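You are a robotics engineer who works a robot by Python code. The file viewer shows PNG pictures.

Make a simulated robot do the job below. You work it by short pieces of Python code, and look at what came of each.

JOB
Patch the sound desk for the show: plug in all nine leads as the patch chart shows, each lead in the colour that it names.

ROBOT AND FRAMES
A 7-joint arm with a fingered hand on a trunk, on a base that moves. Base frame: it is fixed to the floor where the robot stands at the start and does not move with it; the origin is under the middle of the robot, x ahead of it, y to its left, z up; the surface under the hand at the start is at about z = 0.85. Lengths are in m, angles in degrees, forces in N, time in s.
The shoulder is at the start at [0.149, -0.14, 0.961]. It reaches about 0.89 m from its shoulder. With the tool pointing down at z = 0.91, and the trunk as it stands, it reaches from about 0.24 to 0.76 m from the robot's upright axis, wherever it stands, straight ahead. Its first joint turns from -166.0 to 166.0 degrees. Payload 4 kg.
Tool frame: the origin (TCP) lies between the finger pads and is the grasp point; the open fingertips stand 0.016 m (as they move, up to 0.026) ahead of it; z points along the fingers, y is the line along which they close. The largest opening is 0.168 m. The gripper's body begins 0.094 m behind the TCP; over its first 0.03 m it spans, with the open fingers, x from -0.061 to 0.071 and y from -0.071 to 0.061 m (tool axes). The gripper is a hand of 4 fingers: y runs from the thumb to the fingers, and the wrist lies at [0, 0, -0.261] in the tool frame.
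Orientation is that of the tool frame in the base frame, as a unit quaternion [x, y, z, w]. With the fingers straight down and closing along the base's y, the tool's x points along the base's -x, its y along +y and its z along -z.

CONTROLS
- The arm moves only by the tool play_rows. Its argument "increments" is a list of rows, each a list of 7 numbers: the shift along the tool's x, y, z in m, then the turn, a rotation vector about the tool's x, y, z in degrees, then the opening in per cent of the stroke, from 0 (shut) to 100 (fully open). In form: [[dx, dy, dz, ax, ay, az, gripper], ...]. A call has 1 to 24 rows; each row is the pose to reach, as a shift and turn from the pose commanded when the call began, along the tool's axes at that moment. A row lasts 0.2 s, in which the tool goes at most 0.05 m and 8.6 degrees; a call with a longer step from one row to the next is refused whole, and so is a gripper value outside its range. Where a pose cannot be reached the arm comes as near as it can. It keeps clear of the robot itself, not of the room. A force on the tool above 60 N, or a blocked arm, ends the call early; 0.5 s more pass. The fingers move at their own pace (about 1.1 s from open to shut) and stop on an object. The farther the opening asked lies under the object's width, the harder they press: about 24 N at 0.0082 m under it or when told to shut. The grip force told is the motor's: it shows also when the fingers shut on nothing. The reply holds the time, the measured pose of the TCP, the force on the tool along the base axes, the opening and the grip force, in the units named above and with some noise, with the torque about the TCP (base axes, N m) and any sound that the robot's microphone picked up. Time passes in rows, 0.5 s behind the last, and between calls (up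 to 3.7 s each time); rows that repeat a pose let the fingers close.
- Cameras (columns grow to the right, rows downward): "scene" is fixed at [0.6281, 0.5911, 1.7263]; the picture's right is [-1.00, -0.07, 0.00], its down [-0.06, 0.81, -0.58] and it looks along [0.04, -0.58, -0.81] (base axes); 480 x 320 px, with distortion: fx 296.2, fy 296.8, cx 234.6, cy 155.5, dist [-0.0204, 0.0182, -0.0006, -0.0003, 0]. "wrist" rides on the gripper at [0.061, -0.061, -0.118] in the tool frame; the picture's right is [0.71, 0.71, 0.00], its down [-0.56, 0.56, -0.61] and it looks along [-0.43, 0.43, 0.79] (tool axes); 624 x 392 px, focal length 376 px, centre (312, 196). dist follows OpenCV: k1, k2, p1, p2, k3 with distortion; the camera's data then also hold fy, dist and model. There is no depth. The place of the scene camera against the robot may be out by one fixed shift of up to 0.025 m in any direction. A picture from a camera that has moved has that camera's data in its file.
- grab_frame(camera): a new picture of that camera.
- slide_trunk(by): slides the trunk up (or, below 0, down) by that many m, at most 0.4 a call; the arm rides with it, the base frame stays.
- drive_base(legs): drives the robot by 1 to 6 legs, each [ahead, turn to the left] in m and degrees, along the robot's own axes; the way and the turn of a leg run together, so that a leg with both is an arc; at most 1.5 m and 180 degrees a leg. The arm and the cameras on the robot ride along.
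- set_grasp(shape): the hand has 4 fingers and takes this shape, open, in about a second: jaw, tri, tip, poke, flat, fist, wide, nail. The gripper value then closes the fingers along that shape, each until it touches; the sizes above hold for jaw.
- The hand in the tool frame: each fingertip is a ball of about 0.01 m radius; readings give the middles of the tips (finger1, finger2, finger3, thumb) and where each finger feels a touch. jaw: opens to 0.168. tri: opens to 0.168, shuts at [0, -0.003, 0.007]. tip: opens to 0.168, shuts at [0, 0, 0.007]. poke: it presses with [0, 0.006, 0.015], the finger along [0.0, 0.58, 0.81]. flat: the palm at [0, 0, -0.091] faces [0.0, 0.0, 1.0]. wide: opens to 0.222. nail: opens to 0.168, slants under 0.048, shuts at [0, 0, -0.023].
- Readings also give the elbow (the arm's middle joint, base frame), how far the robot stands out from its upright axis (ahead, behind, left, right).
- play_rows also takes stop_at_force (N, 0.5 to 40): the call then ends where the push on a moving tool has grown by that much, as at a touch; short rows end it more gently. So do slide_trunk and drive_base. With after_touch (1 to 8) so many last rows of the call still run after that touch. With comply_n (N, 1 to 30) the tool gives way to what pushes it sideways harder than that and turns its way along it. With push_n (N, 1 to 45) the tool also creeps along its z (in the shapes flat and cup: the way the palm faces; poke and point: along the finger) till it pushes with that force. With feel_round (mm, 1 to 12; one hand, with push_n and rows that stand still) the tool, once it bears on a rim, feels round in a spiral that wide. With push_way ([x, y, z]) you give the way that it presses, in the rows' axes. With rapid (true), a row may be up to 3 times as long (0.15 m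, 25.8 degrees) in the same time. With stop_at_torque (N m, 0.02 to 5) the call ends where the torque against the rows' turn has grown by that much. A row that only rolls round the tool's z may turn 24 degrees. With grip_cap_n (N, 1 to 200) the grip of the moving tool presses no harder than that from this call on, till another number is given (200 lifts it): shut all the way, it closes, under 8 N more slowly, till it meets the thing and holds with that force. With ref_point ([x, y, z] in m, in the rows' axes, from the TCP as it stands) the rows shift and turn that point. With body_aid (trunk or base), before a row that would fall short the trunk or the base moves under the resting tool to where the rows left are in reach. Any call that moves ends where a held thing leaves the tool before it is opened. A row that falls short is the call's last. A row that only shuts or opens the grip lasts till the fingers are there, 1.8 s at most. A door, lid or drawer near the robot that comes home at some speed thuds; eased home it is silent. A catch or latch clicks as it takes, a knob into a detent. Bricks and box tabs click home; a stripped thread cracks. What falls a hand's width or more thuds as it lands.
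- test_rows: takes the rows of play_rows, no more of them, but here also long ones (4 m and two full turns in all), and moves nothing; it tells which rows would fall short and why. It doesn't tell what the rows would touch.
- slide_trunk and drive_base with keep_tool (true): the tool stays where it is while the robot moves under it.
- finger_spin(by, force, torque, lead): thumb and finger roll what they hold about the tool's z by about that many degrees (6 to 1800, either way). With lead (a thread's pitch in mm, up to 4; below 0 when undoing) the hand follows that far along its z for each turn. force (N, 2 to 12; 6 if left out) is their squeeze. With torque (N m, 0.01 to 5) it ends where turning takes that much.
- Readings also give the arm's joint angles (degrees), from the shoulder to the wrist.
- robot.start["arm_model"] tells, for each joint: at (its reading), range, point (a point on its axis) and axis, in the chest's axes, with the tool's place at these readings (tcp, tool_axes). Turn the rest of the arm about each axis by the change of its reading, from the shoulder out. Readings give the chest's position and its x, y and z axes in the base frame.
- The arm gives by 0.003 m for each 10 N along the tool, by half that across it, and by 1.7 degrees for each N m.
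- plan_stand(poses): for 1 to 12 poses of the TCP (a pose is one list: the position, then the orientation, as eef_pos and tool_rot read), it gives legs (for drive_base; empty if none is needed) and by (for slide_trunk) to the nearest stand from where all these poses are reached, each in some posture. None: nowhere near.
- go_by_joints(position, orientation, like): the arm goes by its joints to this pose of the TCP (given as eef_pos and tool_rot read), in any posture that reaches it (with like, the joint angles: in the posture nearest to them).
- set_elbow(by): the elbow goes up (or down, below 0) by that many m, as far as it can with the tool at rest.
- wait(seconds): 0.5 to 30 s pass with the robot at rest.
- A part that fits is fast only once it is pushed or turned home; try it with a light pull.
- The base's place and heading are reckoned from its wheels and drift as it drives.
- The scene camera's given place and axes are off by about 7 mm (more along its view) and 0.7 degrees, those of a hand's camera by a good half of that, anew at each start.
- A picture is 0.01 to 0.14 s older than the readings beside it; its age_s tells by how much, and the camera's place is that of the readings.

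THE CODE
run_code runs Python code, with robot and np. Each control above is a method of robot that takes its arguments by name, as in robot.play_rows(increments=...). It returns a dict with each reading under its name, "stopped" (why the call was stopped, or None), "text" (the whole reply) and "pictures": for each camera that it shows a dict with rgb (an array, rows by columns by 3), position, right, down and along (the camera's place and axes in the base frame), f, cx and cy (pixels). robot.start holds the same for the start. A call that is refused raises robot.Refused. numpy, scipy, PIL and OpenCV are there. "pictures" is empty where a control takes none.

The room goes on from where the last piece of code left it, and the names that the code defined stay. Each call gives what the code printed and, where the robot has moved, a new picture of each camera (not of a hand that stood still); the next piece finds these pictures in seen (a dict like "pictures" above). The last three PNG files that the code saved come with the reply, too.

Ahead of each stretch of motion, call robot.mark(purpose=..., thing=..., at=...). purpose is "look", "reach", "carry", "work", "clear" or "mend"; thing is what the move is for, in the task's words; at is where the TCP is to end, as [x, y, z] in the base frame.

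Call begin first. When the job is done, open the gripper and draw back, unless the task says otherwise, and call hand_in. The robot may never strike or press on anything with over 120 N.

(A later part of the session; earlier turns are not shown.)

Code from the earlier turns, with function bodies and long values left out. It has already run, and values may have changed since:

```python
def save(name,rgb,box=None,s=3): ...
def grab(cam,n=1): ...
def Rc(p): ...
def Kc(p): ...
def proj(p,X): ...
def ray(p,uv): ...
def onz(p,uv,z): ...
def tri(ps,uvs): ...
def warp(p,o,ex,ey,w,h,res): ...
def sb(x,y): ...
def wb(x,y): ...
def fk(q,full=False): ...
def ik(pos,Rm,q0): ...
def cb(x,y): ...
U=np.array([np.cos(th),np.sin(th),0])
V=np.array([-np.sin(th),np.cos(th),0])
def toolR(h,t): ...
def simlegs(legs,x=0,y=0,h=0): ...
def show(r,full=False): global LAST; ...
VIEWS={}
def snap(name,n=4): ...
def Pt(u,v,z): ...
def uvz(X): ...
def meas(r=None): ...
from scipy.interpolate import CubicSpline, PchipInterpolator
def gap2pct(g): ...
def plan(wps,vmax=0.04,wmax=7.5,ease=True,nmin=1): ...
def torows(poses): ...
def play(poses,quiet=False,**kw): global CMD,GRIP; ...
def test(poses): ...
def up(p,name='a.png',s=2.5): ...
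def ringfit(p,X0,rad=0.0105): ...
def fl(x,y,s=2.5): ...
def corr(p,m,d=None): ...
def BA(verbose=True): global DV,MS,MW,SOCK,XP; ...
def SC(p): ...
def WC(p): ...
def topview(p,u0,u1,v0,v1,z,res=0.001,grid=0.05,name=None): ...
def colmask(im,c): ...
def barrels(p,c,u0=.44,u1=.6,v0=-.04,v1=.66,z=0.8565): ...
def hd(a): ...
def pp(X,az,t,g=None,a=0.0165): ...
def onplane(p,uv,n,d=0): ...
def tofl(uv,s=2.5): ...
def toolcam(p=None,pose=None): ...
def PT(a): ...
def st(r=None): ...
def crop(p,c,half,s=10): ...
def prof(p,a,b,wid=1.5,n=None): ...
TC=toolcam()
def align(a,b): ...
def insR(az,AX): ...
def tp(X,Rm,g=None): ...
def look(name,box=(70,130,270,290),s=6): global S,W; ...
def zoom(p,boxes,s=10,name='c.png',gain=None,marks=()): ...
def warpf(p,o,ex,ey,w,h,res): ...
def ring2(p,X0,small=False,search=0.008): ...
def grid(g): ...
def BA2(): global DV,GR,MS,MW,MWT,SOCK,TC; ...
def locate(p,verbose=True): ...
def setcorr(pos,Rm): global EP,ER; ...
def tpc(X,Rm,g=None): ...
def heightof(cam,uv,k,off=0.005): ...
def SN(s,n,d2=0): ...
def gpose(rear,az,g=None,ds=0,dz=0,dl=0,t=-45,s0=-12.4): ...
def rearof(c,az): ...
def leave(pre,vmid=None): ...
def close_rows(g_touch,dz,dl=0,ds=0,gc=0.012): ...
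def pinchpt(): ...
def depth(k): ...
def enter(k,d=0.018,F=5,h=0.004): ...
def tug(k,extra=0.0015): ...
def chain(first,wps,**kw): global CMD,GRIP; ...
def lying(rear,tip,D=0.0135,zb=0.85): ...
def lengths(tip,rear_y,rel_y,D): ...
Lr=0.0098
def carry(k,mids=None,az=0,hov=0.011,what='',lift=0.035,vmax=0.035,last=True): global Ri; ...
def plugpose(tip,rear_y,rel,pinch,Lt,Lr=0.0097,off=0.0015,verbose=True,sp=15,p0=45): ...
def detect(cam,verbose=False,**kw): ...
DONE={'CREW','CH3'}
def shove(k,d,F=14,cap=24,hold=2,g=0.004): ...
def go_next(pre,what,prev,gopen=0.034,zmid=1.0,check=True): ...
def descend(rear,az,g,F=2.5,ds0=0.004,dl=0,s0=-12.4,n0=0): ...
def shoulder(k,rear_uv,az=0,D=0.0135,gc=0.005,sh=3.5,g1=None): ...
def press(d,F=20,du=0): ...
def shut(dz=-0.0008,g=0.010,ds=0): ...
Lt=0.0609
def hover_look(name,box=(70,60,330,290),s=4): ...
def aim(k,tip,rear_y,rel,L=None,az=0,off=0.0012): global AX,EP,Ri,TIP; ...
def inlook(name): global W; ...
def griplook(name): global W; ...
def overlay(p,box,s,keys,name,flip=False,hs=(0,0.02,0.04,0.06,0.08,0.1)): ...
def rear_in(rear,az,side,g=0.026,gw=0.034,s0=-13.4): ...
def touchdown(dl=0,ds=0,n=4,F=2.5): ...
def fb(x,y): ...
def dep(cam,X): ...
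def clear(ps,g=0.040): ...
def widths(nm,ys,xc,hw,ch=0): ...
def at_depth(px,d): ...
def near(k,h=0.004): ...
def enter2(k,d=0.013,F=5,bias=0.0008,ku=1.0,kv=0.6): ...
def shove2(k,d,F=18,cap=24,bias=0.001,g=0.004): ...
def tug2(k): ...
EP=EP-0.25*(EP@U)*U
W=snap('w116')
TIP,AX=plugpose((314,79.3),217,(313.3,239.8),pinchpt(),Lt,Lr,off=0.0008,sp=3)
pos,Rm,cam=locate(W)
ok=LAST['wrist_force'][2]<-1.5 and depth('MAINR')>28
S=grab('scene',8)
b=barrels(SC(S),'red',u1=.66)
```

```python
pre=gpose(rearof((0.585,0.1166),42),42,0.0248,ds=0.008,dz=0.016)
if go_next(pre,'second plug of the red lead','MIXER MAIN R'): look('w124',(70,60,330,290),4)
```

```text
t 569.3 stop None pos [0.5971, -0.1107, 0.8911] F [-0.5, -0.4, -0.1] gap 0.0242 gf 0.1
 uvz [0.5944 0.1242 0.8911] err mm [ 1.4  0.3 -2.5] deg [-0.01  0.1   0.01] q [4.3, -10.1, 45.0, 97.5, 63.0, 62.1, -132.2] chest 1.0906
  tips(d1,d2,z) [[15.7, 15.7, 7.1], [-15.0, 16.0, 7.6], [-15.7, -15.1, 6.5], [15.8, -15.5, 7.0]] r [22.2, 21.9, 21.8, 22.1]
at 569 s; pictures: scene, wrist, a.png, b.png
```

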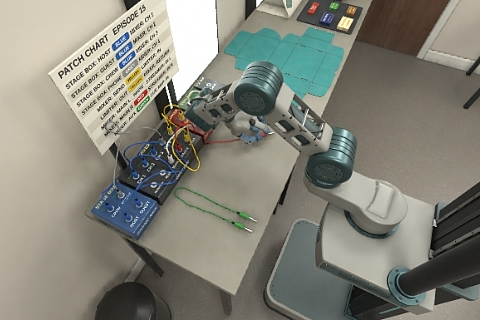

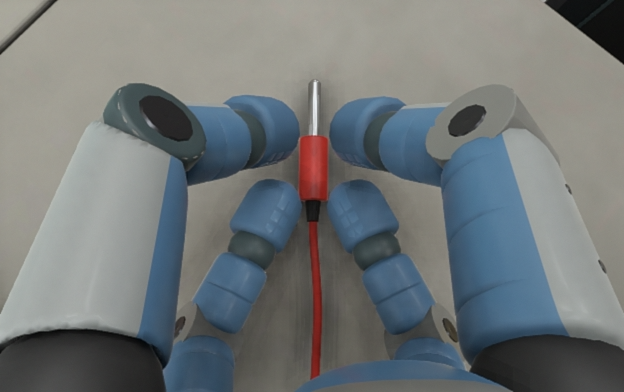

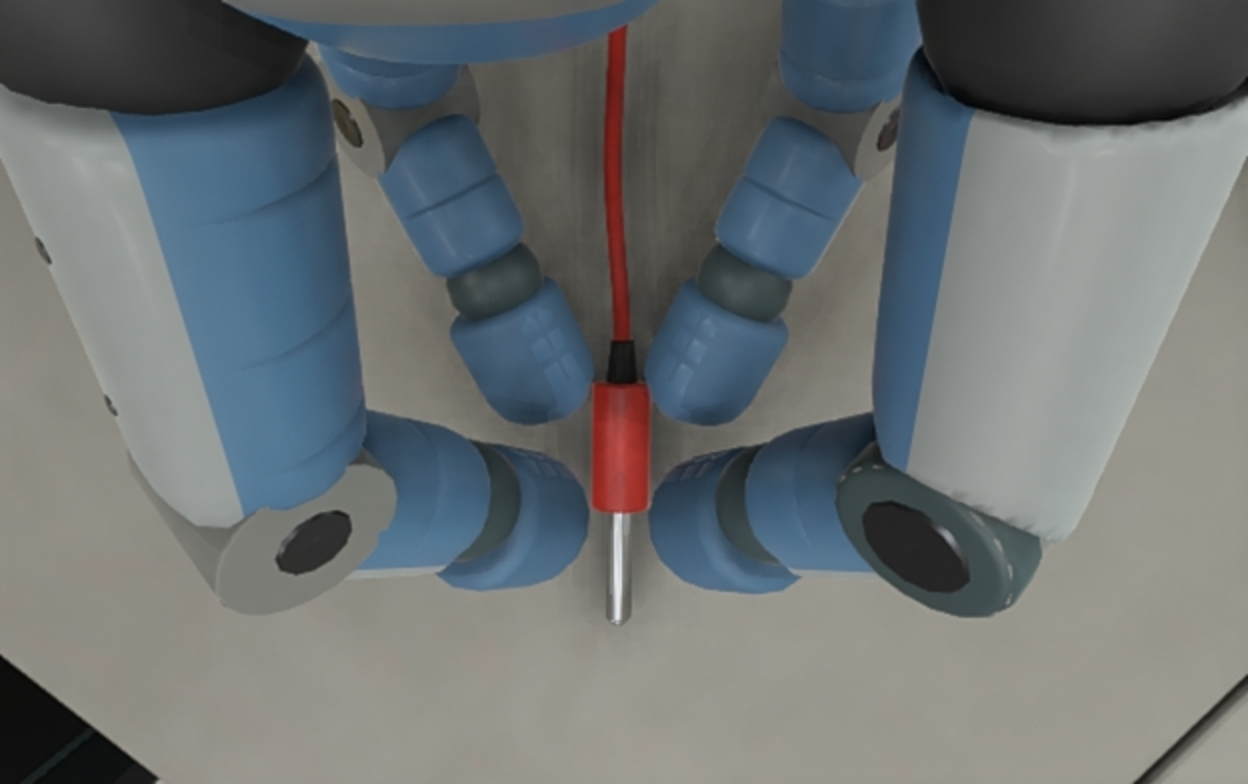

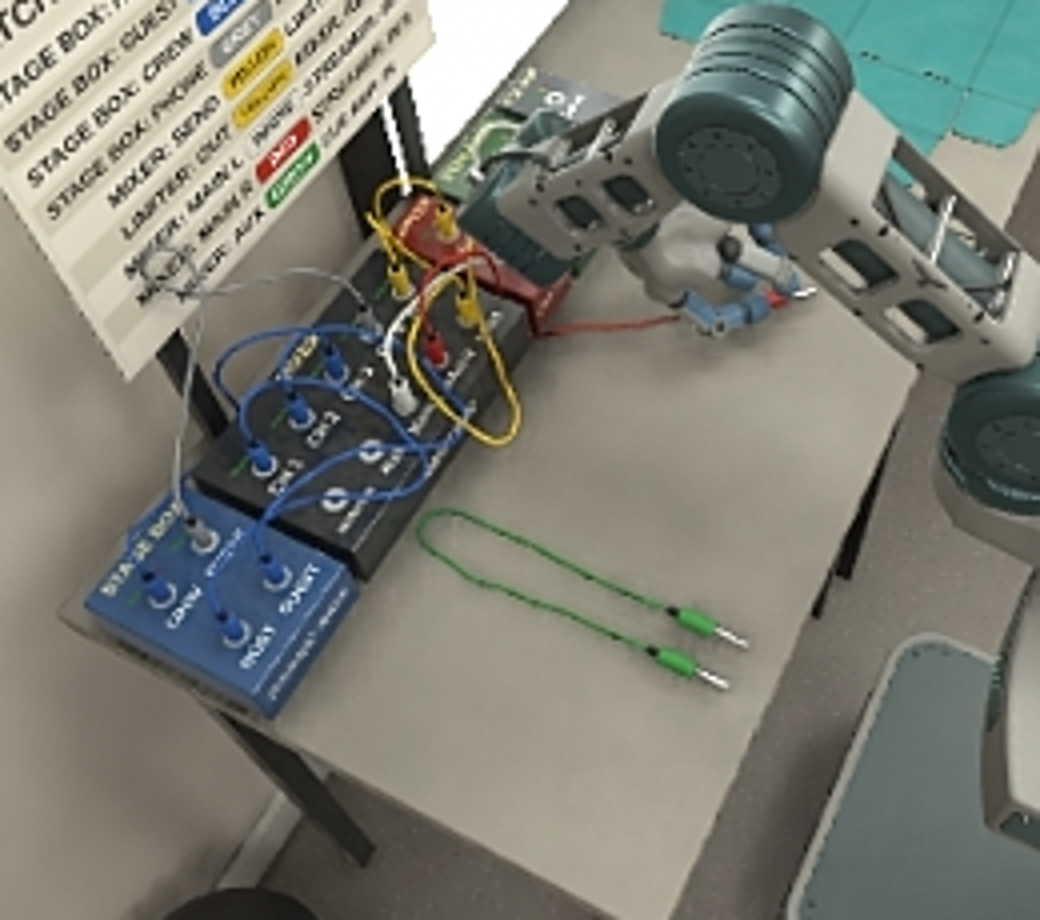

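```python
rear,az=lying((622,383),(618.5,626),0.0132)
descend(rear,az,0.0248,ds0=0.002,s0=-13.3); griplook('w125')
```

```text
rear [0.5962 0.1261] az 41.5 len 0.0617
t 571.3 stop stopped in row 7: the force on the tool changed by as much as was asked; the commanded pose now lies on the row's line, as far along as the tool got pos [0.5883, -0.1131, 0.8757] F [0.8, 0.2, 0.7] gap 0.0245 gf 0.0
stopped in row 7: the force on the tool changed by as much as was asked; the commanded pose now lies on the row's line, as far along as the tool got
 uvz [0.5872 0.1186 0.8757] err mm [0. 0. 0.] deg [0. 0. 0.] q [4.5, -9.1, 45.3, 100.6, 57.8, 59.6, -127.0] chest 1.0906
  tips(d1,d2,z) [[15.7, 15.7, 7.1], [-15.6, 15.0, 6.7], [-15.8, -15.5, 6.1], [15.8, -15.5, 7.0]] r [22.2, 21.6, 22.1, 22.1]
  touch [None, [-17.5, 8.9, 12.7], [-18.6, -9.1, 11.9], None]
   stopped in row 7 the force on the tool changed by as much as was asked; the commanded pose now lies on the row's line, as far along as the tool got
at 571 s; pictures: scene, wrist, c.png
```

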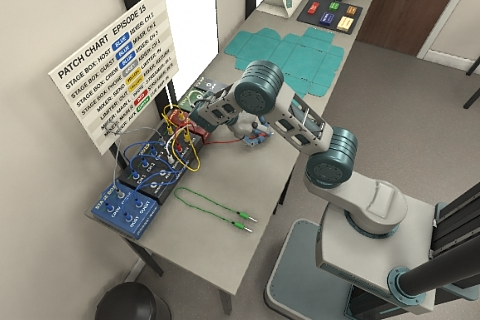

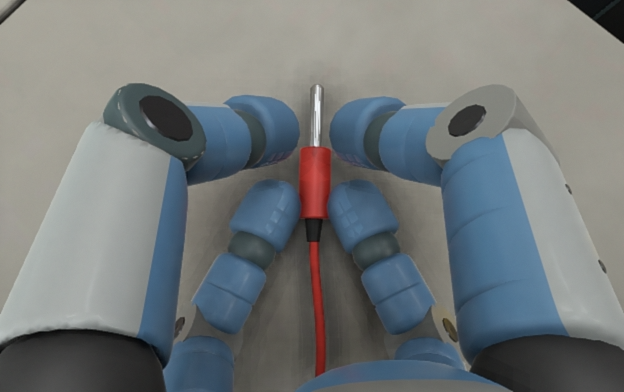

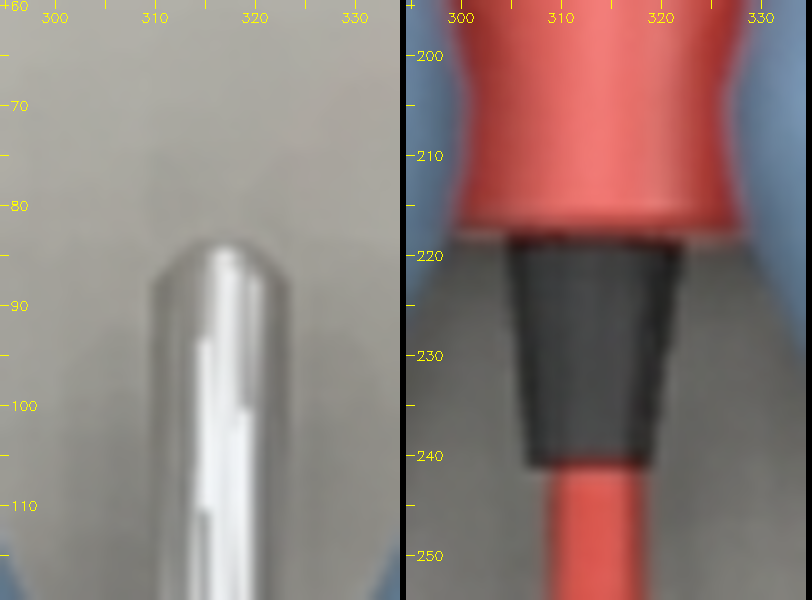

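```python
shut(dz=-0.0018); griplook('w126')
```

```text
t 572.4 stop None pos [0.5885, -0.1133, 0.8724] F [-0.2, -0.6, 1.8] gap 0.0185 gf 11.9
 uvz [0.5875 0.1185 0.8724] err mm [ 0.3 -0.1 -1.5] deg [-0.04 -0.12 -0.45] q [4.6, -8.9, 45.8, 100.2, 57.6, 59.7, -126.6] chest 1.0906
  tips(d1,d2,z) [[6.9, 6.2, 1.6], [-12.9, 12.2, 5.2], [-13.6, -12.6, 5.8], [7.9, -7.8, 2.7]] r [9.3, 17.8, 18.5, 11.1]
  touch [None, [-13.9, 6.4, 6.8], [-13.6, -6.6, 6.4], None]
   mean force [0.82, 0.61, 2.14]
at 573 s; pictures: scene, wrist, c.png
```

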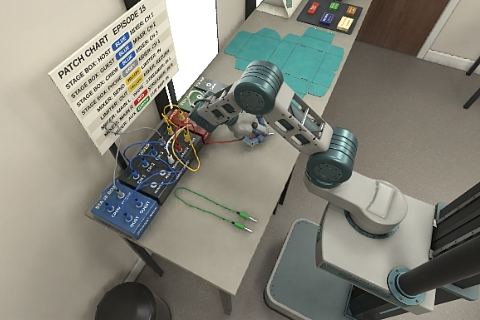

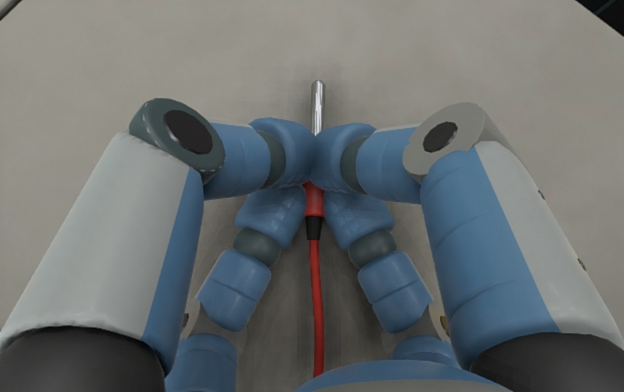

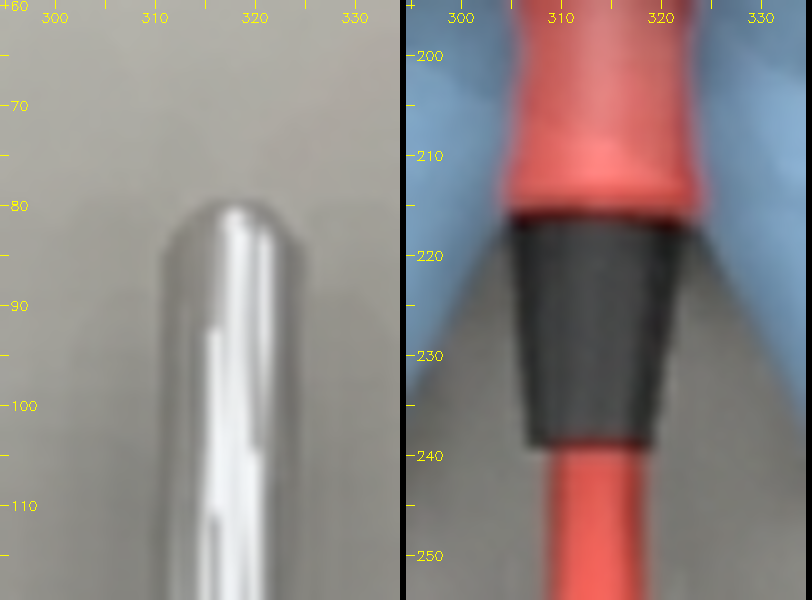

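```python
TIP,AX=plugpose((318,79.3),215.7,(313,239),pinchpt(),Lt,Lr,off=0.001,sp=3)
carry('SINR',mids=[(0.61,0.095,0.96,-6),(0.73,0.09,0.955,35)],what='second plug of the red lead',hov=0.008); hover_look('w127')
```

```text
rear [-20.    0.1   2.3] pitch,yaw [44.3  1.5] sd [0.5 0.1 0.6 0.6 0.2] tip [22.5  1.6 45.8] pinch from rear 7.5 res [ 0.  -0.2 -0.  -1.2  1.4  0.7 -0.2]
t 578.6 stop None pos [0.7563, -0.2171, 0.9639] F [-0.2, 0.5, -0.2] gap 0.0184 gf 11.7
 uvz [0.7821 0.0861 0.9639] err mm [-2.  -2.9  1.7] deg [-0.06  0.05 -0.32] q [11.3, 26.2, 13.6, 124.9, -23.9, 2.8, -72.8] chest 1.0906
  tips(d1,d2,z) [[6.9, 6.2, 1.6], [-12.9, 12.2, 5.2], [-12.4, -11.7, 5.5], [7.9, -7.8, 2.7]] r [9.3, 17.8, 17.1, 11.1]
  touch [None, [-13.5, 6.7, 6.5], [-14.8, -5.7, 7.1], None]
at 579 s; pictures: scene, wrist, a.png, b.png, c.png
```

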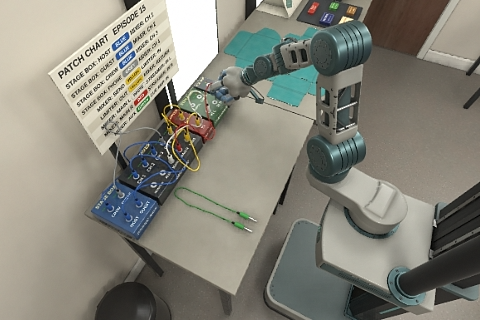

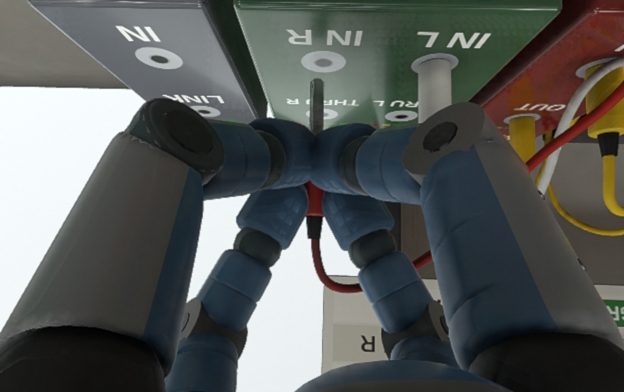

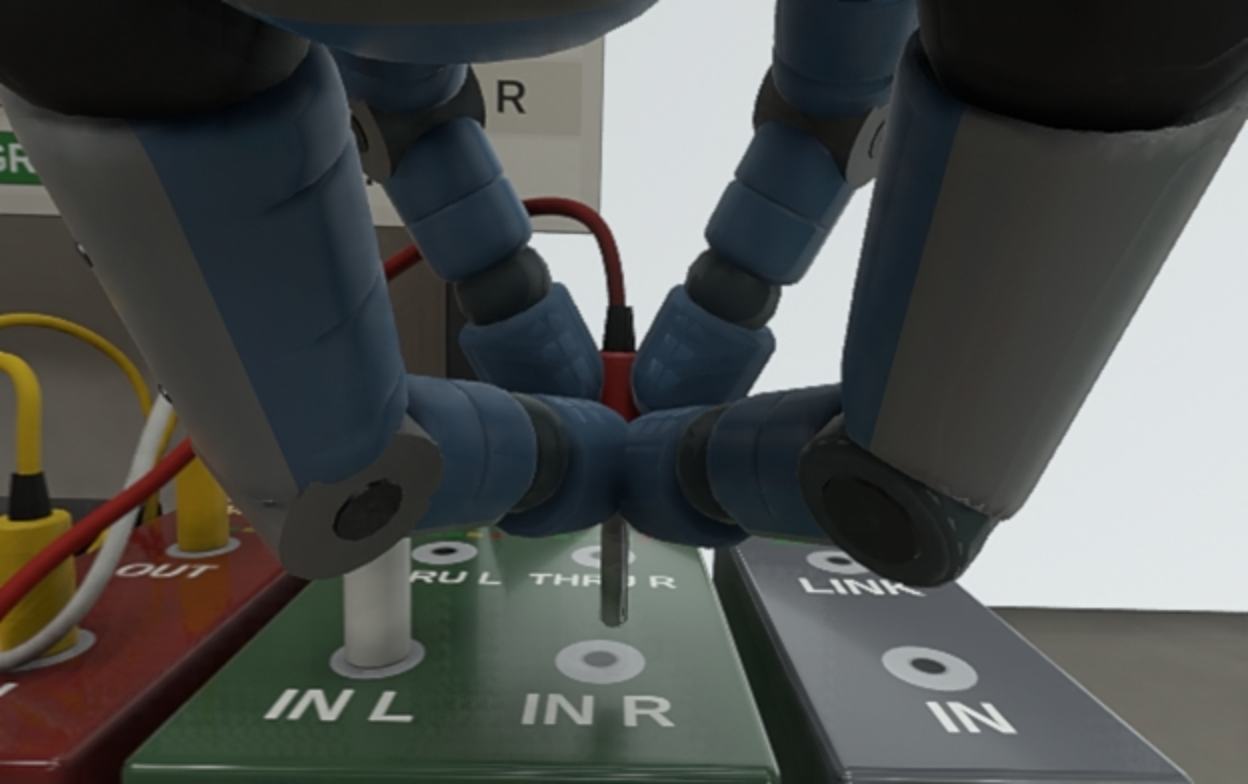

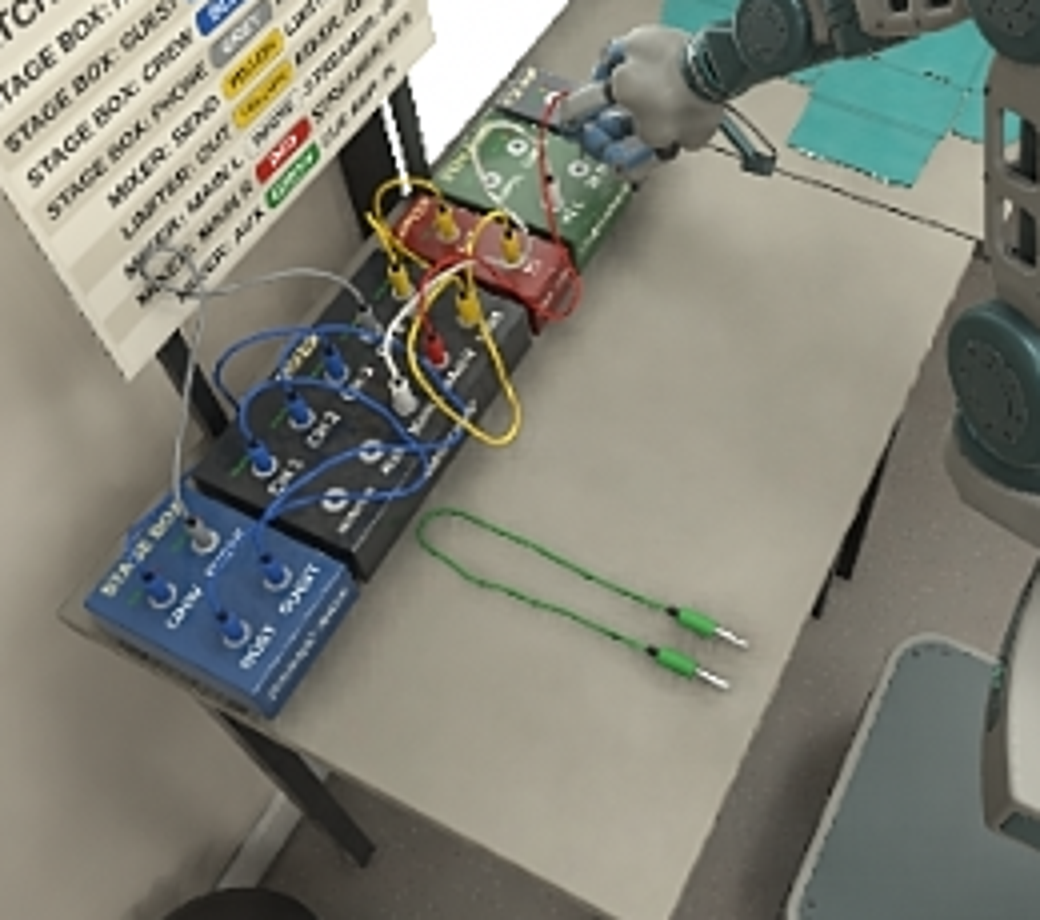

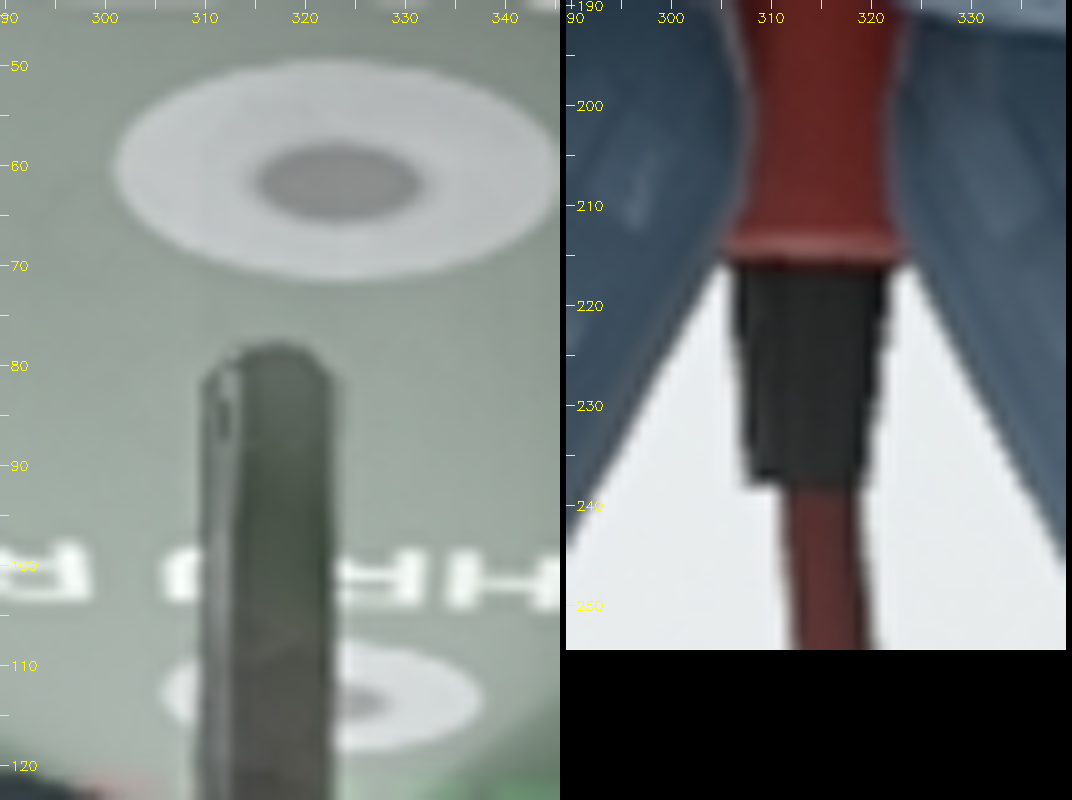

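```python
aim('SINR',(316.8,77.7),215.3,(313.6,238),off=0.001); print(uvz(EP)*1e3)
EP=EP-0.4*(EP@U)*U-0.3*(EP@V)*V
near('SINR'); W=snap('w128'); a=proj(TC,TIP)[0]; zoom(W,[(int(a[0])-28,int(a[1])-25,int(a[0])+28,int(a[1])+45),(290,190,340,255)])
pos,Rm,cam=locate(W); print('tip-socket',(uvz(pos+Rm@TIP-SOCK['SINR'])*1e3).round(1))
```

```text
rear [-20.3   0.2   3.1] pitch,yaw [45.7  0.8] sd [0.5 0.1 0.6 0.7 0.2] tip [23.3  1.1 45.6] pinch from rear 7.0 res [ 0.  -0.2 -0.  -1.6  1.8  0.9  0. ]
 seen ['CIN'] d [ 0.59  0.01  0.9  -0.03 -0.04  0.02] res 0.0 true-CMD mm [-4.2 -1.3  2.5] deg [-0.05  0.01 -0.25]
tip-socket [-4.9 -2.  10.1] axis [-0.0236 -0.0119 -0.9997]
[-4.2 -0.7  2.5]
t 582.1 stop None pos [0.7599, -0.2168, 0.9555] F [-0.1, 0.6, -0.2] gap 0.0184 gf 12.1
 uvz [0.7853 0.0878 0.9555] err mm [-0.8 -1.8 -0.2] deg [ 0.08  0.35 -0.05] q [11.8, 26.1, 15.7, 125.4, -25.4, -0.1, -74.1] chest 1.0906
  tips(d1,d2,z) [[6.9, 6.2, 1.6], [-12.9, 12.2, 5.2], [-12.4, -11.7, 5.5], [7.9, -7.8, 2.7]] r [9.3, 17.8, 17.1, 11.1]
  touch [None, [-13.1, 6.0, 6.5], [-14.8, -5.9, 7.3], None]
 seen ['CIN'] d [ 0.21 -0.18  0.72 -0.03 -0.03  0.  ] res 0.0 true-CMD mm [-1.5 -1.4 -0.6] deg [-0.05  0.24 -0.04]
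tip-socket [ 0.9 -0.9  0.9]
at 582 s; pictures: scene, wrist, c.png
```

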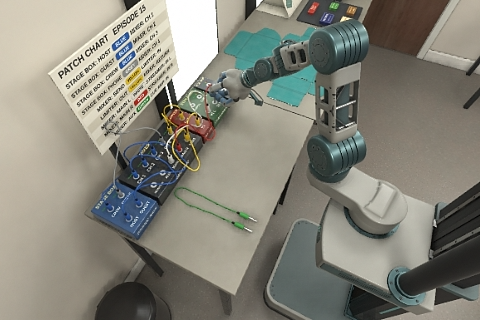

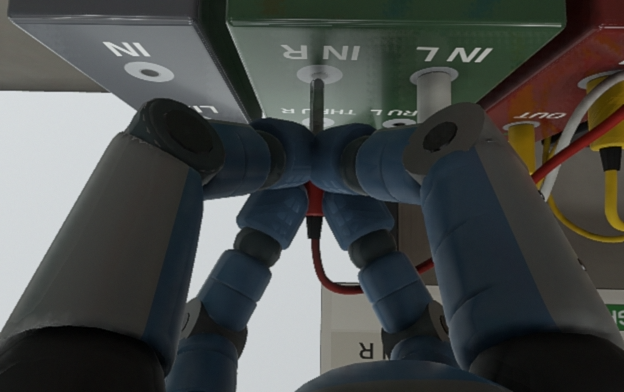

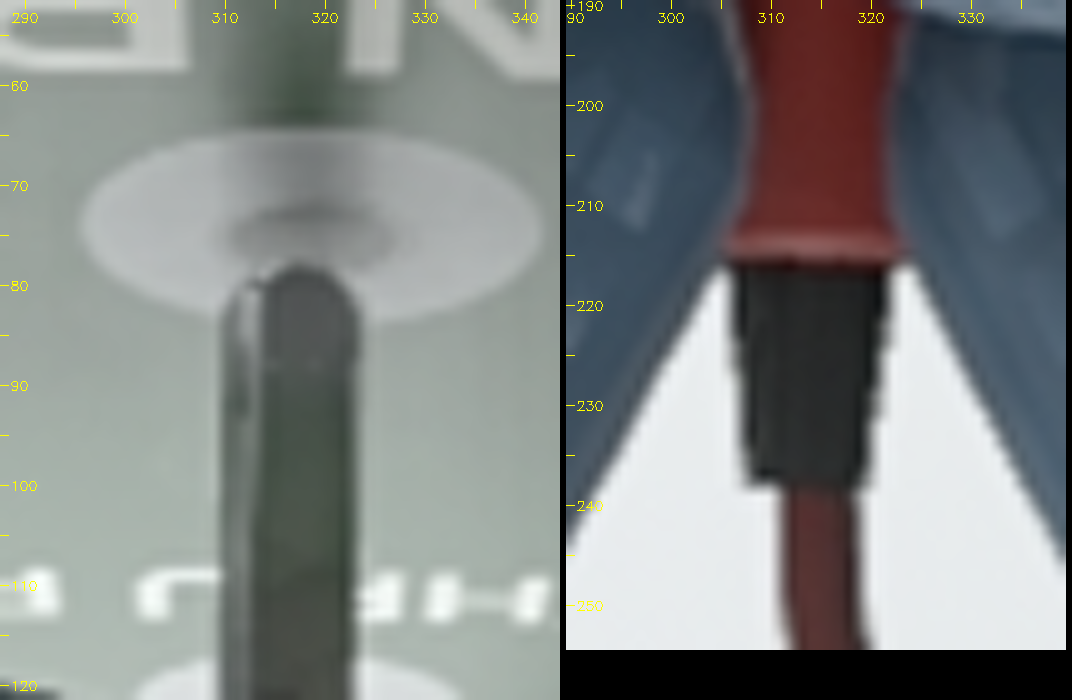

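```python
enter2('SINR',ku=0.5,kv=1.0,bias=0.0); inlook('w129')
```

```text
t 584.2 stop stopped in row 5: the force on the tool changed by as much as was asked; the commanded pose now lies on the row's line, as far along as the tool got pos [0.761, -0.2166, 0.9436] F [-1.9, 0.0, 0.2] gap 0.0184 gf 11.5
stopped in row 5: the force on the tool changed by as much as was asked; the commanded pose now lies on the row's line, as far along as the tool got
 uvz [0.7863 0.0884 0.9436] err mm [0. 0. 0.] deg [0. 0. 0.] q [11.6, 25.9, 17.6, 126.0, -25.2, -2.7, -74.9] chest 1.0906
  tips(d1,d2,z) [[6.9, 6.2, 1.6], [-12.9, 12.2, 5.2], [-12.4, -11.7, 5.5], [7.9, -7.8, 2.7]] r [9.3, 17.8, 17.1, 11.1]
  touch [None, [-13.2, 6.2, 7.0], [-13.6, -6.6, 6.3], None]
   stopped in row 5 the force on the tool changed by as much as was asked; the commanded pose now lies on the row's line, as far along as the tool got
depth 10.6
at 584 s; pictures: scene, wrist, c.png
```

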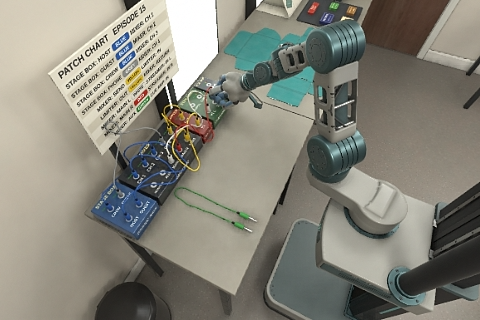

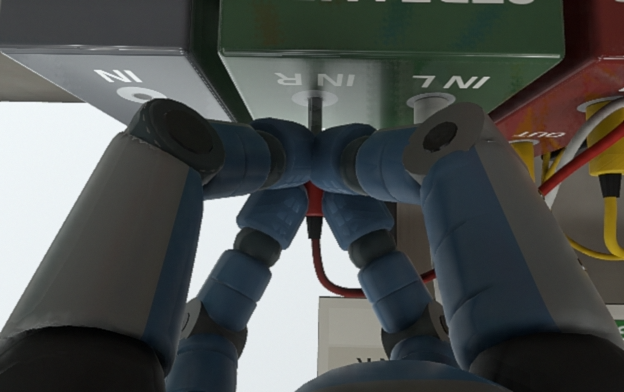

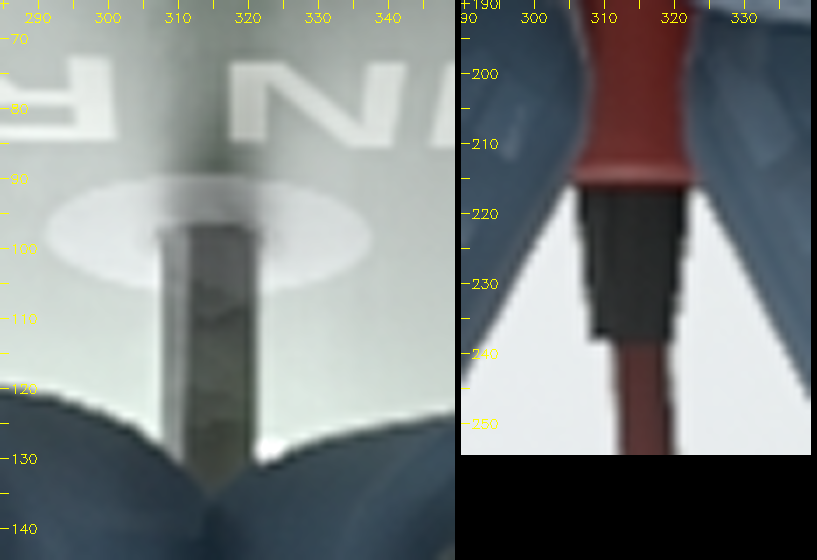

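```python
shove2('SINR',0.028,bias=-0.0005)
```

```text
t 588.8 stop None pos [0.758, -0.2159, 0.9218] F [-2.7, 0.0, 11.3] gap 0.0184 gf 24.4
 uvz [0.7832 0.0879 0.9218] err mm [-2.5 -0.5  6.2] deg [-0.58 -0.82  0.08] q [12.2, 25.8, 21.5, 127.4, -26.1, -8.0, -77.8] chest 1.09
  tips(d1,d2,z) [[4.9, 5.3, 0.9], [-10.9, 10.2, 3.9], [-9.8, -10.0, 4.2], [6.6, -7.4, 3.2]] r [7.2, 14.9, 14.0, 9.9]
  touch [None, [-13.9, 6.6, 10.3], [-12.8, -5.6, 10.0], None]
   heard snap
depth 32.1
at 589 s; pictures: scene, wrist
```

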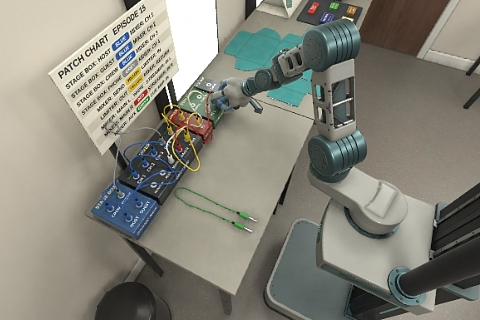

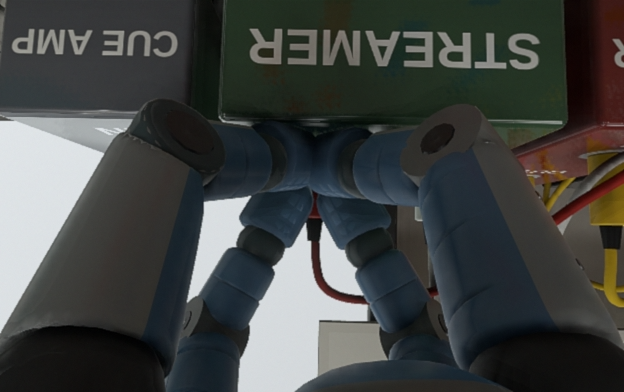

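```python
tug('SINR',0.004)
if LAST['wrist_force'][2]>-1.5 and LAST['stopped']: tug2('SINR')
ok=LAST['wrist_force'][2]<-1.5 and depth('SINR')>28
print(ok)
if ok: DONE.add('SINR')
S=grab('scene',16); sc=SC(S); print(barrels(sc,'green',u1=.62))
overlay(sc,(125,135,195,205),14,['AUX'],'a.png',hs=(0,0.02,0.04,0.06,0.08))
_,_,c122=locate(VIEWS['w122'],False); c122['rgb']=VIEWS['w122']['rgb']
_,_,c121=locate(VIEWS['w121'],False); c121['rgb']=VIEWS['w121']['rgb']
overlay(c121,(380,20,624,260),4,['AUX'],'b.png',flip=True,hs=(0,0.02,0.04,0.06,0.08))
topview(sc,0.44,0.78,0.38,0.53,.852,0.0004,0.05,name='c.png')
```

```text
t 589.6 stop None pos [0.7575, -0.2161, 0.9227] F [-2.9, -1.3, -5.2] gap 0.018 gf 24.6
 uvz [0.7828 0.0875 0.9227] err mm [-2.9 -0.9 -3.1] deg [0.3  0.26 0.04] q [12.0, 25.7, 20.7, 126.8, -25.4, -6.0, -76.7] chest 1.0892
  tips(d1,d2,z) [[4.9, 5.3, 0.9], [-10.9, 10.2, 3.9], [-9.8, -10.0, 4.2], [6.6, -7.4, 3.2]] r [7.2, 14.9, 14.0, 9.9]
  touch [None, [-13.3, 6.4, 10.5], [-11.9, -5.8, 9.8], None]
depth 31.6
True
[([0.5063, 0.4708], -0.0, [28.4, 13.3]), ([0.5073, 0.4349], -0.5, [28.2, 13.2])]
at 590 s; pictures: scene, wrist, a.png, b.png, c.png
```

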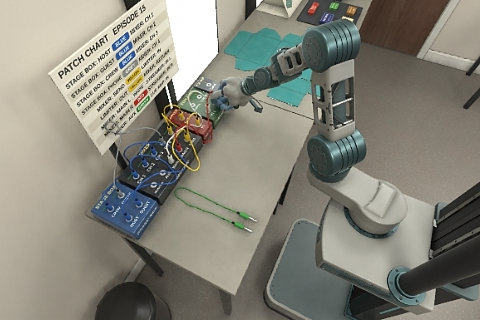

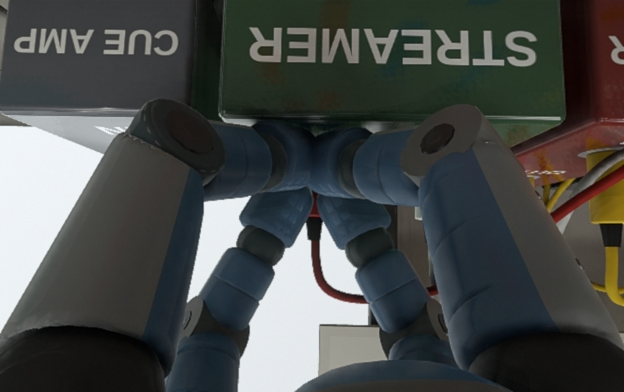

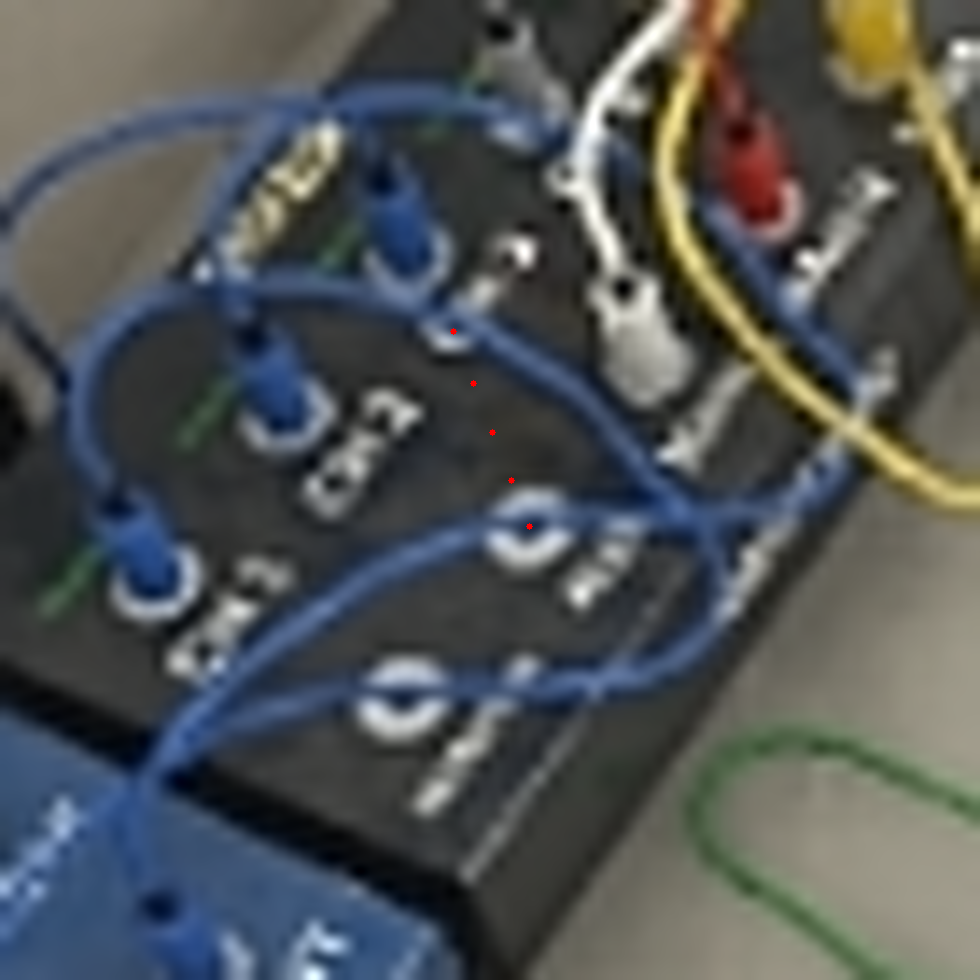

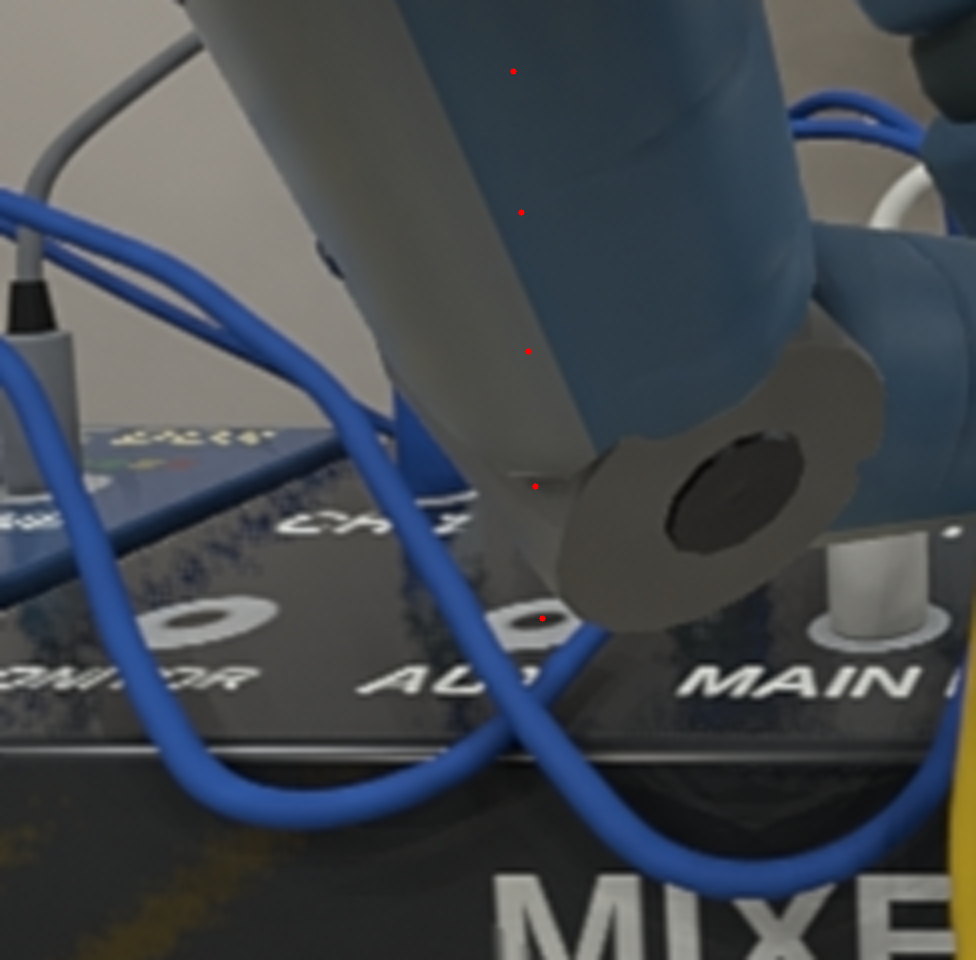

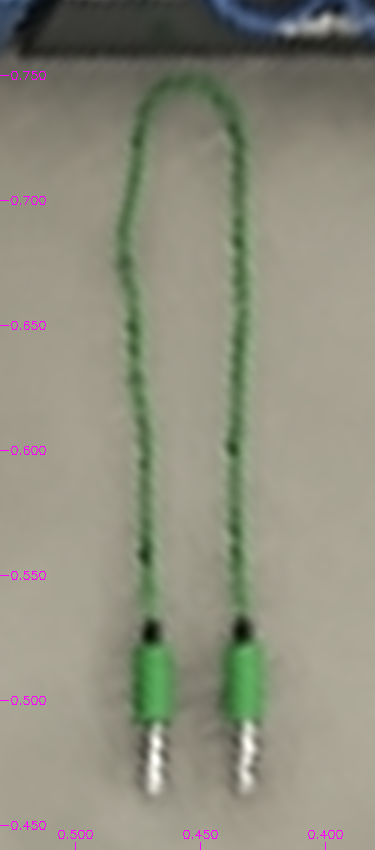

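```python
def dens(P,n=30):
    P=np.array(P,float); t=np.r_[0,np.cumsum(np.linalg.norm(np.diff(P,axis=0),axis=1))]
    return PchipInterpolator(t,P)(np.linspace(0,t[-1],n))
def tri(Pa,Pb):
    a=[(125+(x+.5)/14-.5,135+(y+.5)/14-.5) for x,y in Pa]
    b=[(623.5-(x+.5)/4,259.5-(y+.5)/4) for x,y in dens(Pb,400)]
    ra=ray(sc,a); rb=ray(c121,b); A=sc['position']; B=c121['position']
    for r_ in ra:
        n=np.cross(r_,rb); n/=np.linalg.norm(n,axis=1)[:,None]; d=n@(B-A); 
        idx=[i for i in range(len(d)-1) if d[i]*d[i+1]<=0] or [int(np.argmin(abs(d)))]
        o=[]
        for i in idx:
            t=np.linalg.lstsq(np.c_[r_,-rb[i]],B-A,rcond=None)[0]; o.append((uvz(A+t[0]*r_-SOCK['AUX'])*1e3).round().tolist()+[round(d[i]*1e3,1)])
        print(o)
print('blue C'); tri([(850,440),(790,505),(700,520),(610,515),(530,520),(450,535),(380,570),(300,620),(220,690)],[(950,770),(880,850),(760,880),(660,855),(580,785),(520,705),(420,545),(330,400),(170,270),(0,200)])
print('blue B'); tri([(560,380),(620,440),(680,505),(725,570),(690,650),(600,685),(500,688),(400,690)],[(600,630),(540,700),(470,755),(310,810),(200,780),(130,650),(80,510),(20,360)])
```

```text
blue C
[[-49.0, -58.0, -10.0, np.float64(0.1)]]
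[[-44.0, -38.0, -14.0, np.float64(0.0)], [-61.0, -22.0, 22.0, np.float64(-0.1)], [-82.0, -2.0, 67.0, np.float64(0.0)]]
[[-20.0, -32.0, -28.0, np.float64(0.1)], [-44.0, -11.0, 20.0, np.float64(-0.0)], [-65.0, 8.0, 64.0, np.float64(0.0)]]
[[9.0, -30.0, -46.0, np.float64(0.0)]]
[[32.0, -26.0, -59.0, np.float64(0.2)]]
[[55.0, -19.0, -72.0, np.float64(0.5)]]
[[70.0, -6.0, -82.0, np.float64(0.2)], [16.0, 30.0, 14.0, np.float64(-0.1)], [-4.0, 44.0, 49.0, np.float64(0.1)]]
[[80.0, 14.0, -83.0, np.float64(0.1)], [53.0, 31.0, -36.0, np.float64(-0.1)], [-1.0, 65.0, 59.0, np.float64(0.1)]]
[[5.0, 86.0, 56.0, np.float64(7.0)]]
blue B
[[8.0, -29.0, 17.0, np.float64(-27.6)]]
[[-12.0, -24.0, 12.0, np.float64(-11.7)]]
[[-30.0, -18.0, 5.0, np.float64(0.2)]]
[[-47.0, -11.0, -0.0, np.float64(0.1)]]
[[-50.0, 9.0, -4.0, np.float64(0.1)], [-57.0, 15.0, 12.0, np.float64(-0.1)]]
[[-32.0, 23.0, -12.0, np.float64(0.1)], [-39.0, 28.0, 2.0, np.float64(-0.0)]]
[[-4.0, 28.0, -28.0, np.float64(0.2)], [-26.0, 44.0, 15.0, np.float64(-0.1)]]
[[22.0, 35.0, -38.0, np.float64(0.1)], [-13.0, 58.0, 27.0, np.float64(-0.1)]]
at 590 s; pictures: none, as the robot has not moved
```

```python
pre=gpose(rearof((0.507,0.4705),0),0,0.0255,ds=0.008,dz=0.016)
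if go_next(pre,'first plug of the green lead','STREAMER IN R',zmid=1.02): look('w130',(70,60,330,290),4)
```

```text
t 596.9 stop None pos [0.6549, 0.2422, 0.8915] F [-0.3, 0.2, -0.3] gap 0.0257 gf 0.1
 uvz [0.514  0.4726 0.8915] err mm [-3.8  2.1 -2.1] deg [ 0.06 -0.02  0.07] q [-37.1, 31.6, 41.6, 98.6, -37.3, 83.3, -4.0] chest 1.0894
  tips(d1,d2,z) [[16.2, 16.5, 7.7], [-15.1, 16.3, 5.8], [-15.6, -15.6, 6.1], [16.1, -15.8, 6.8]] r [23.1, 22.2, 22.0, 22.6]
at 597 s; pictures: scene, wrist, a.png, b.png
```

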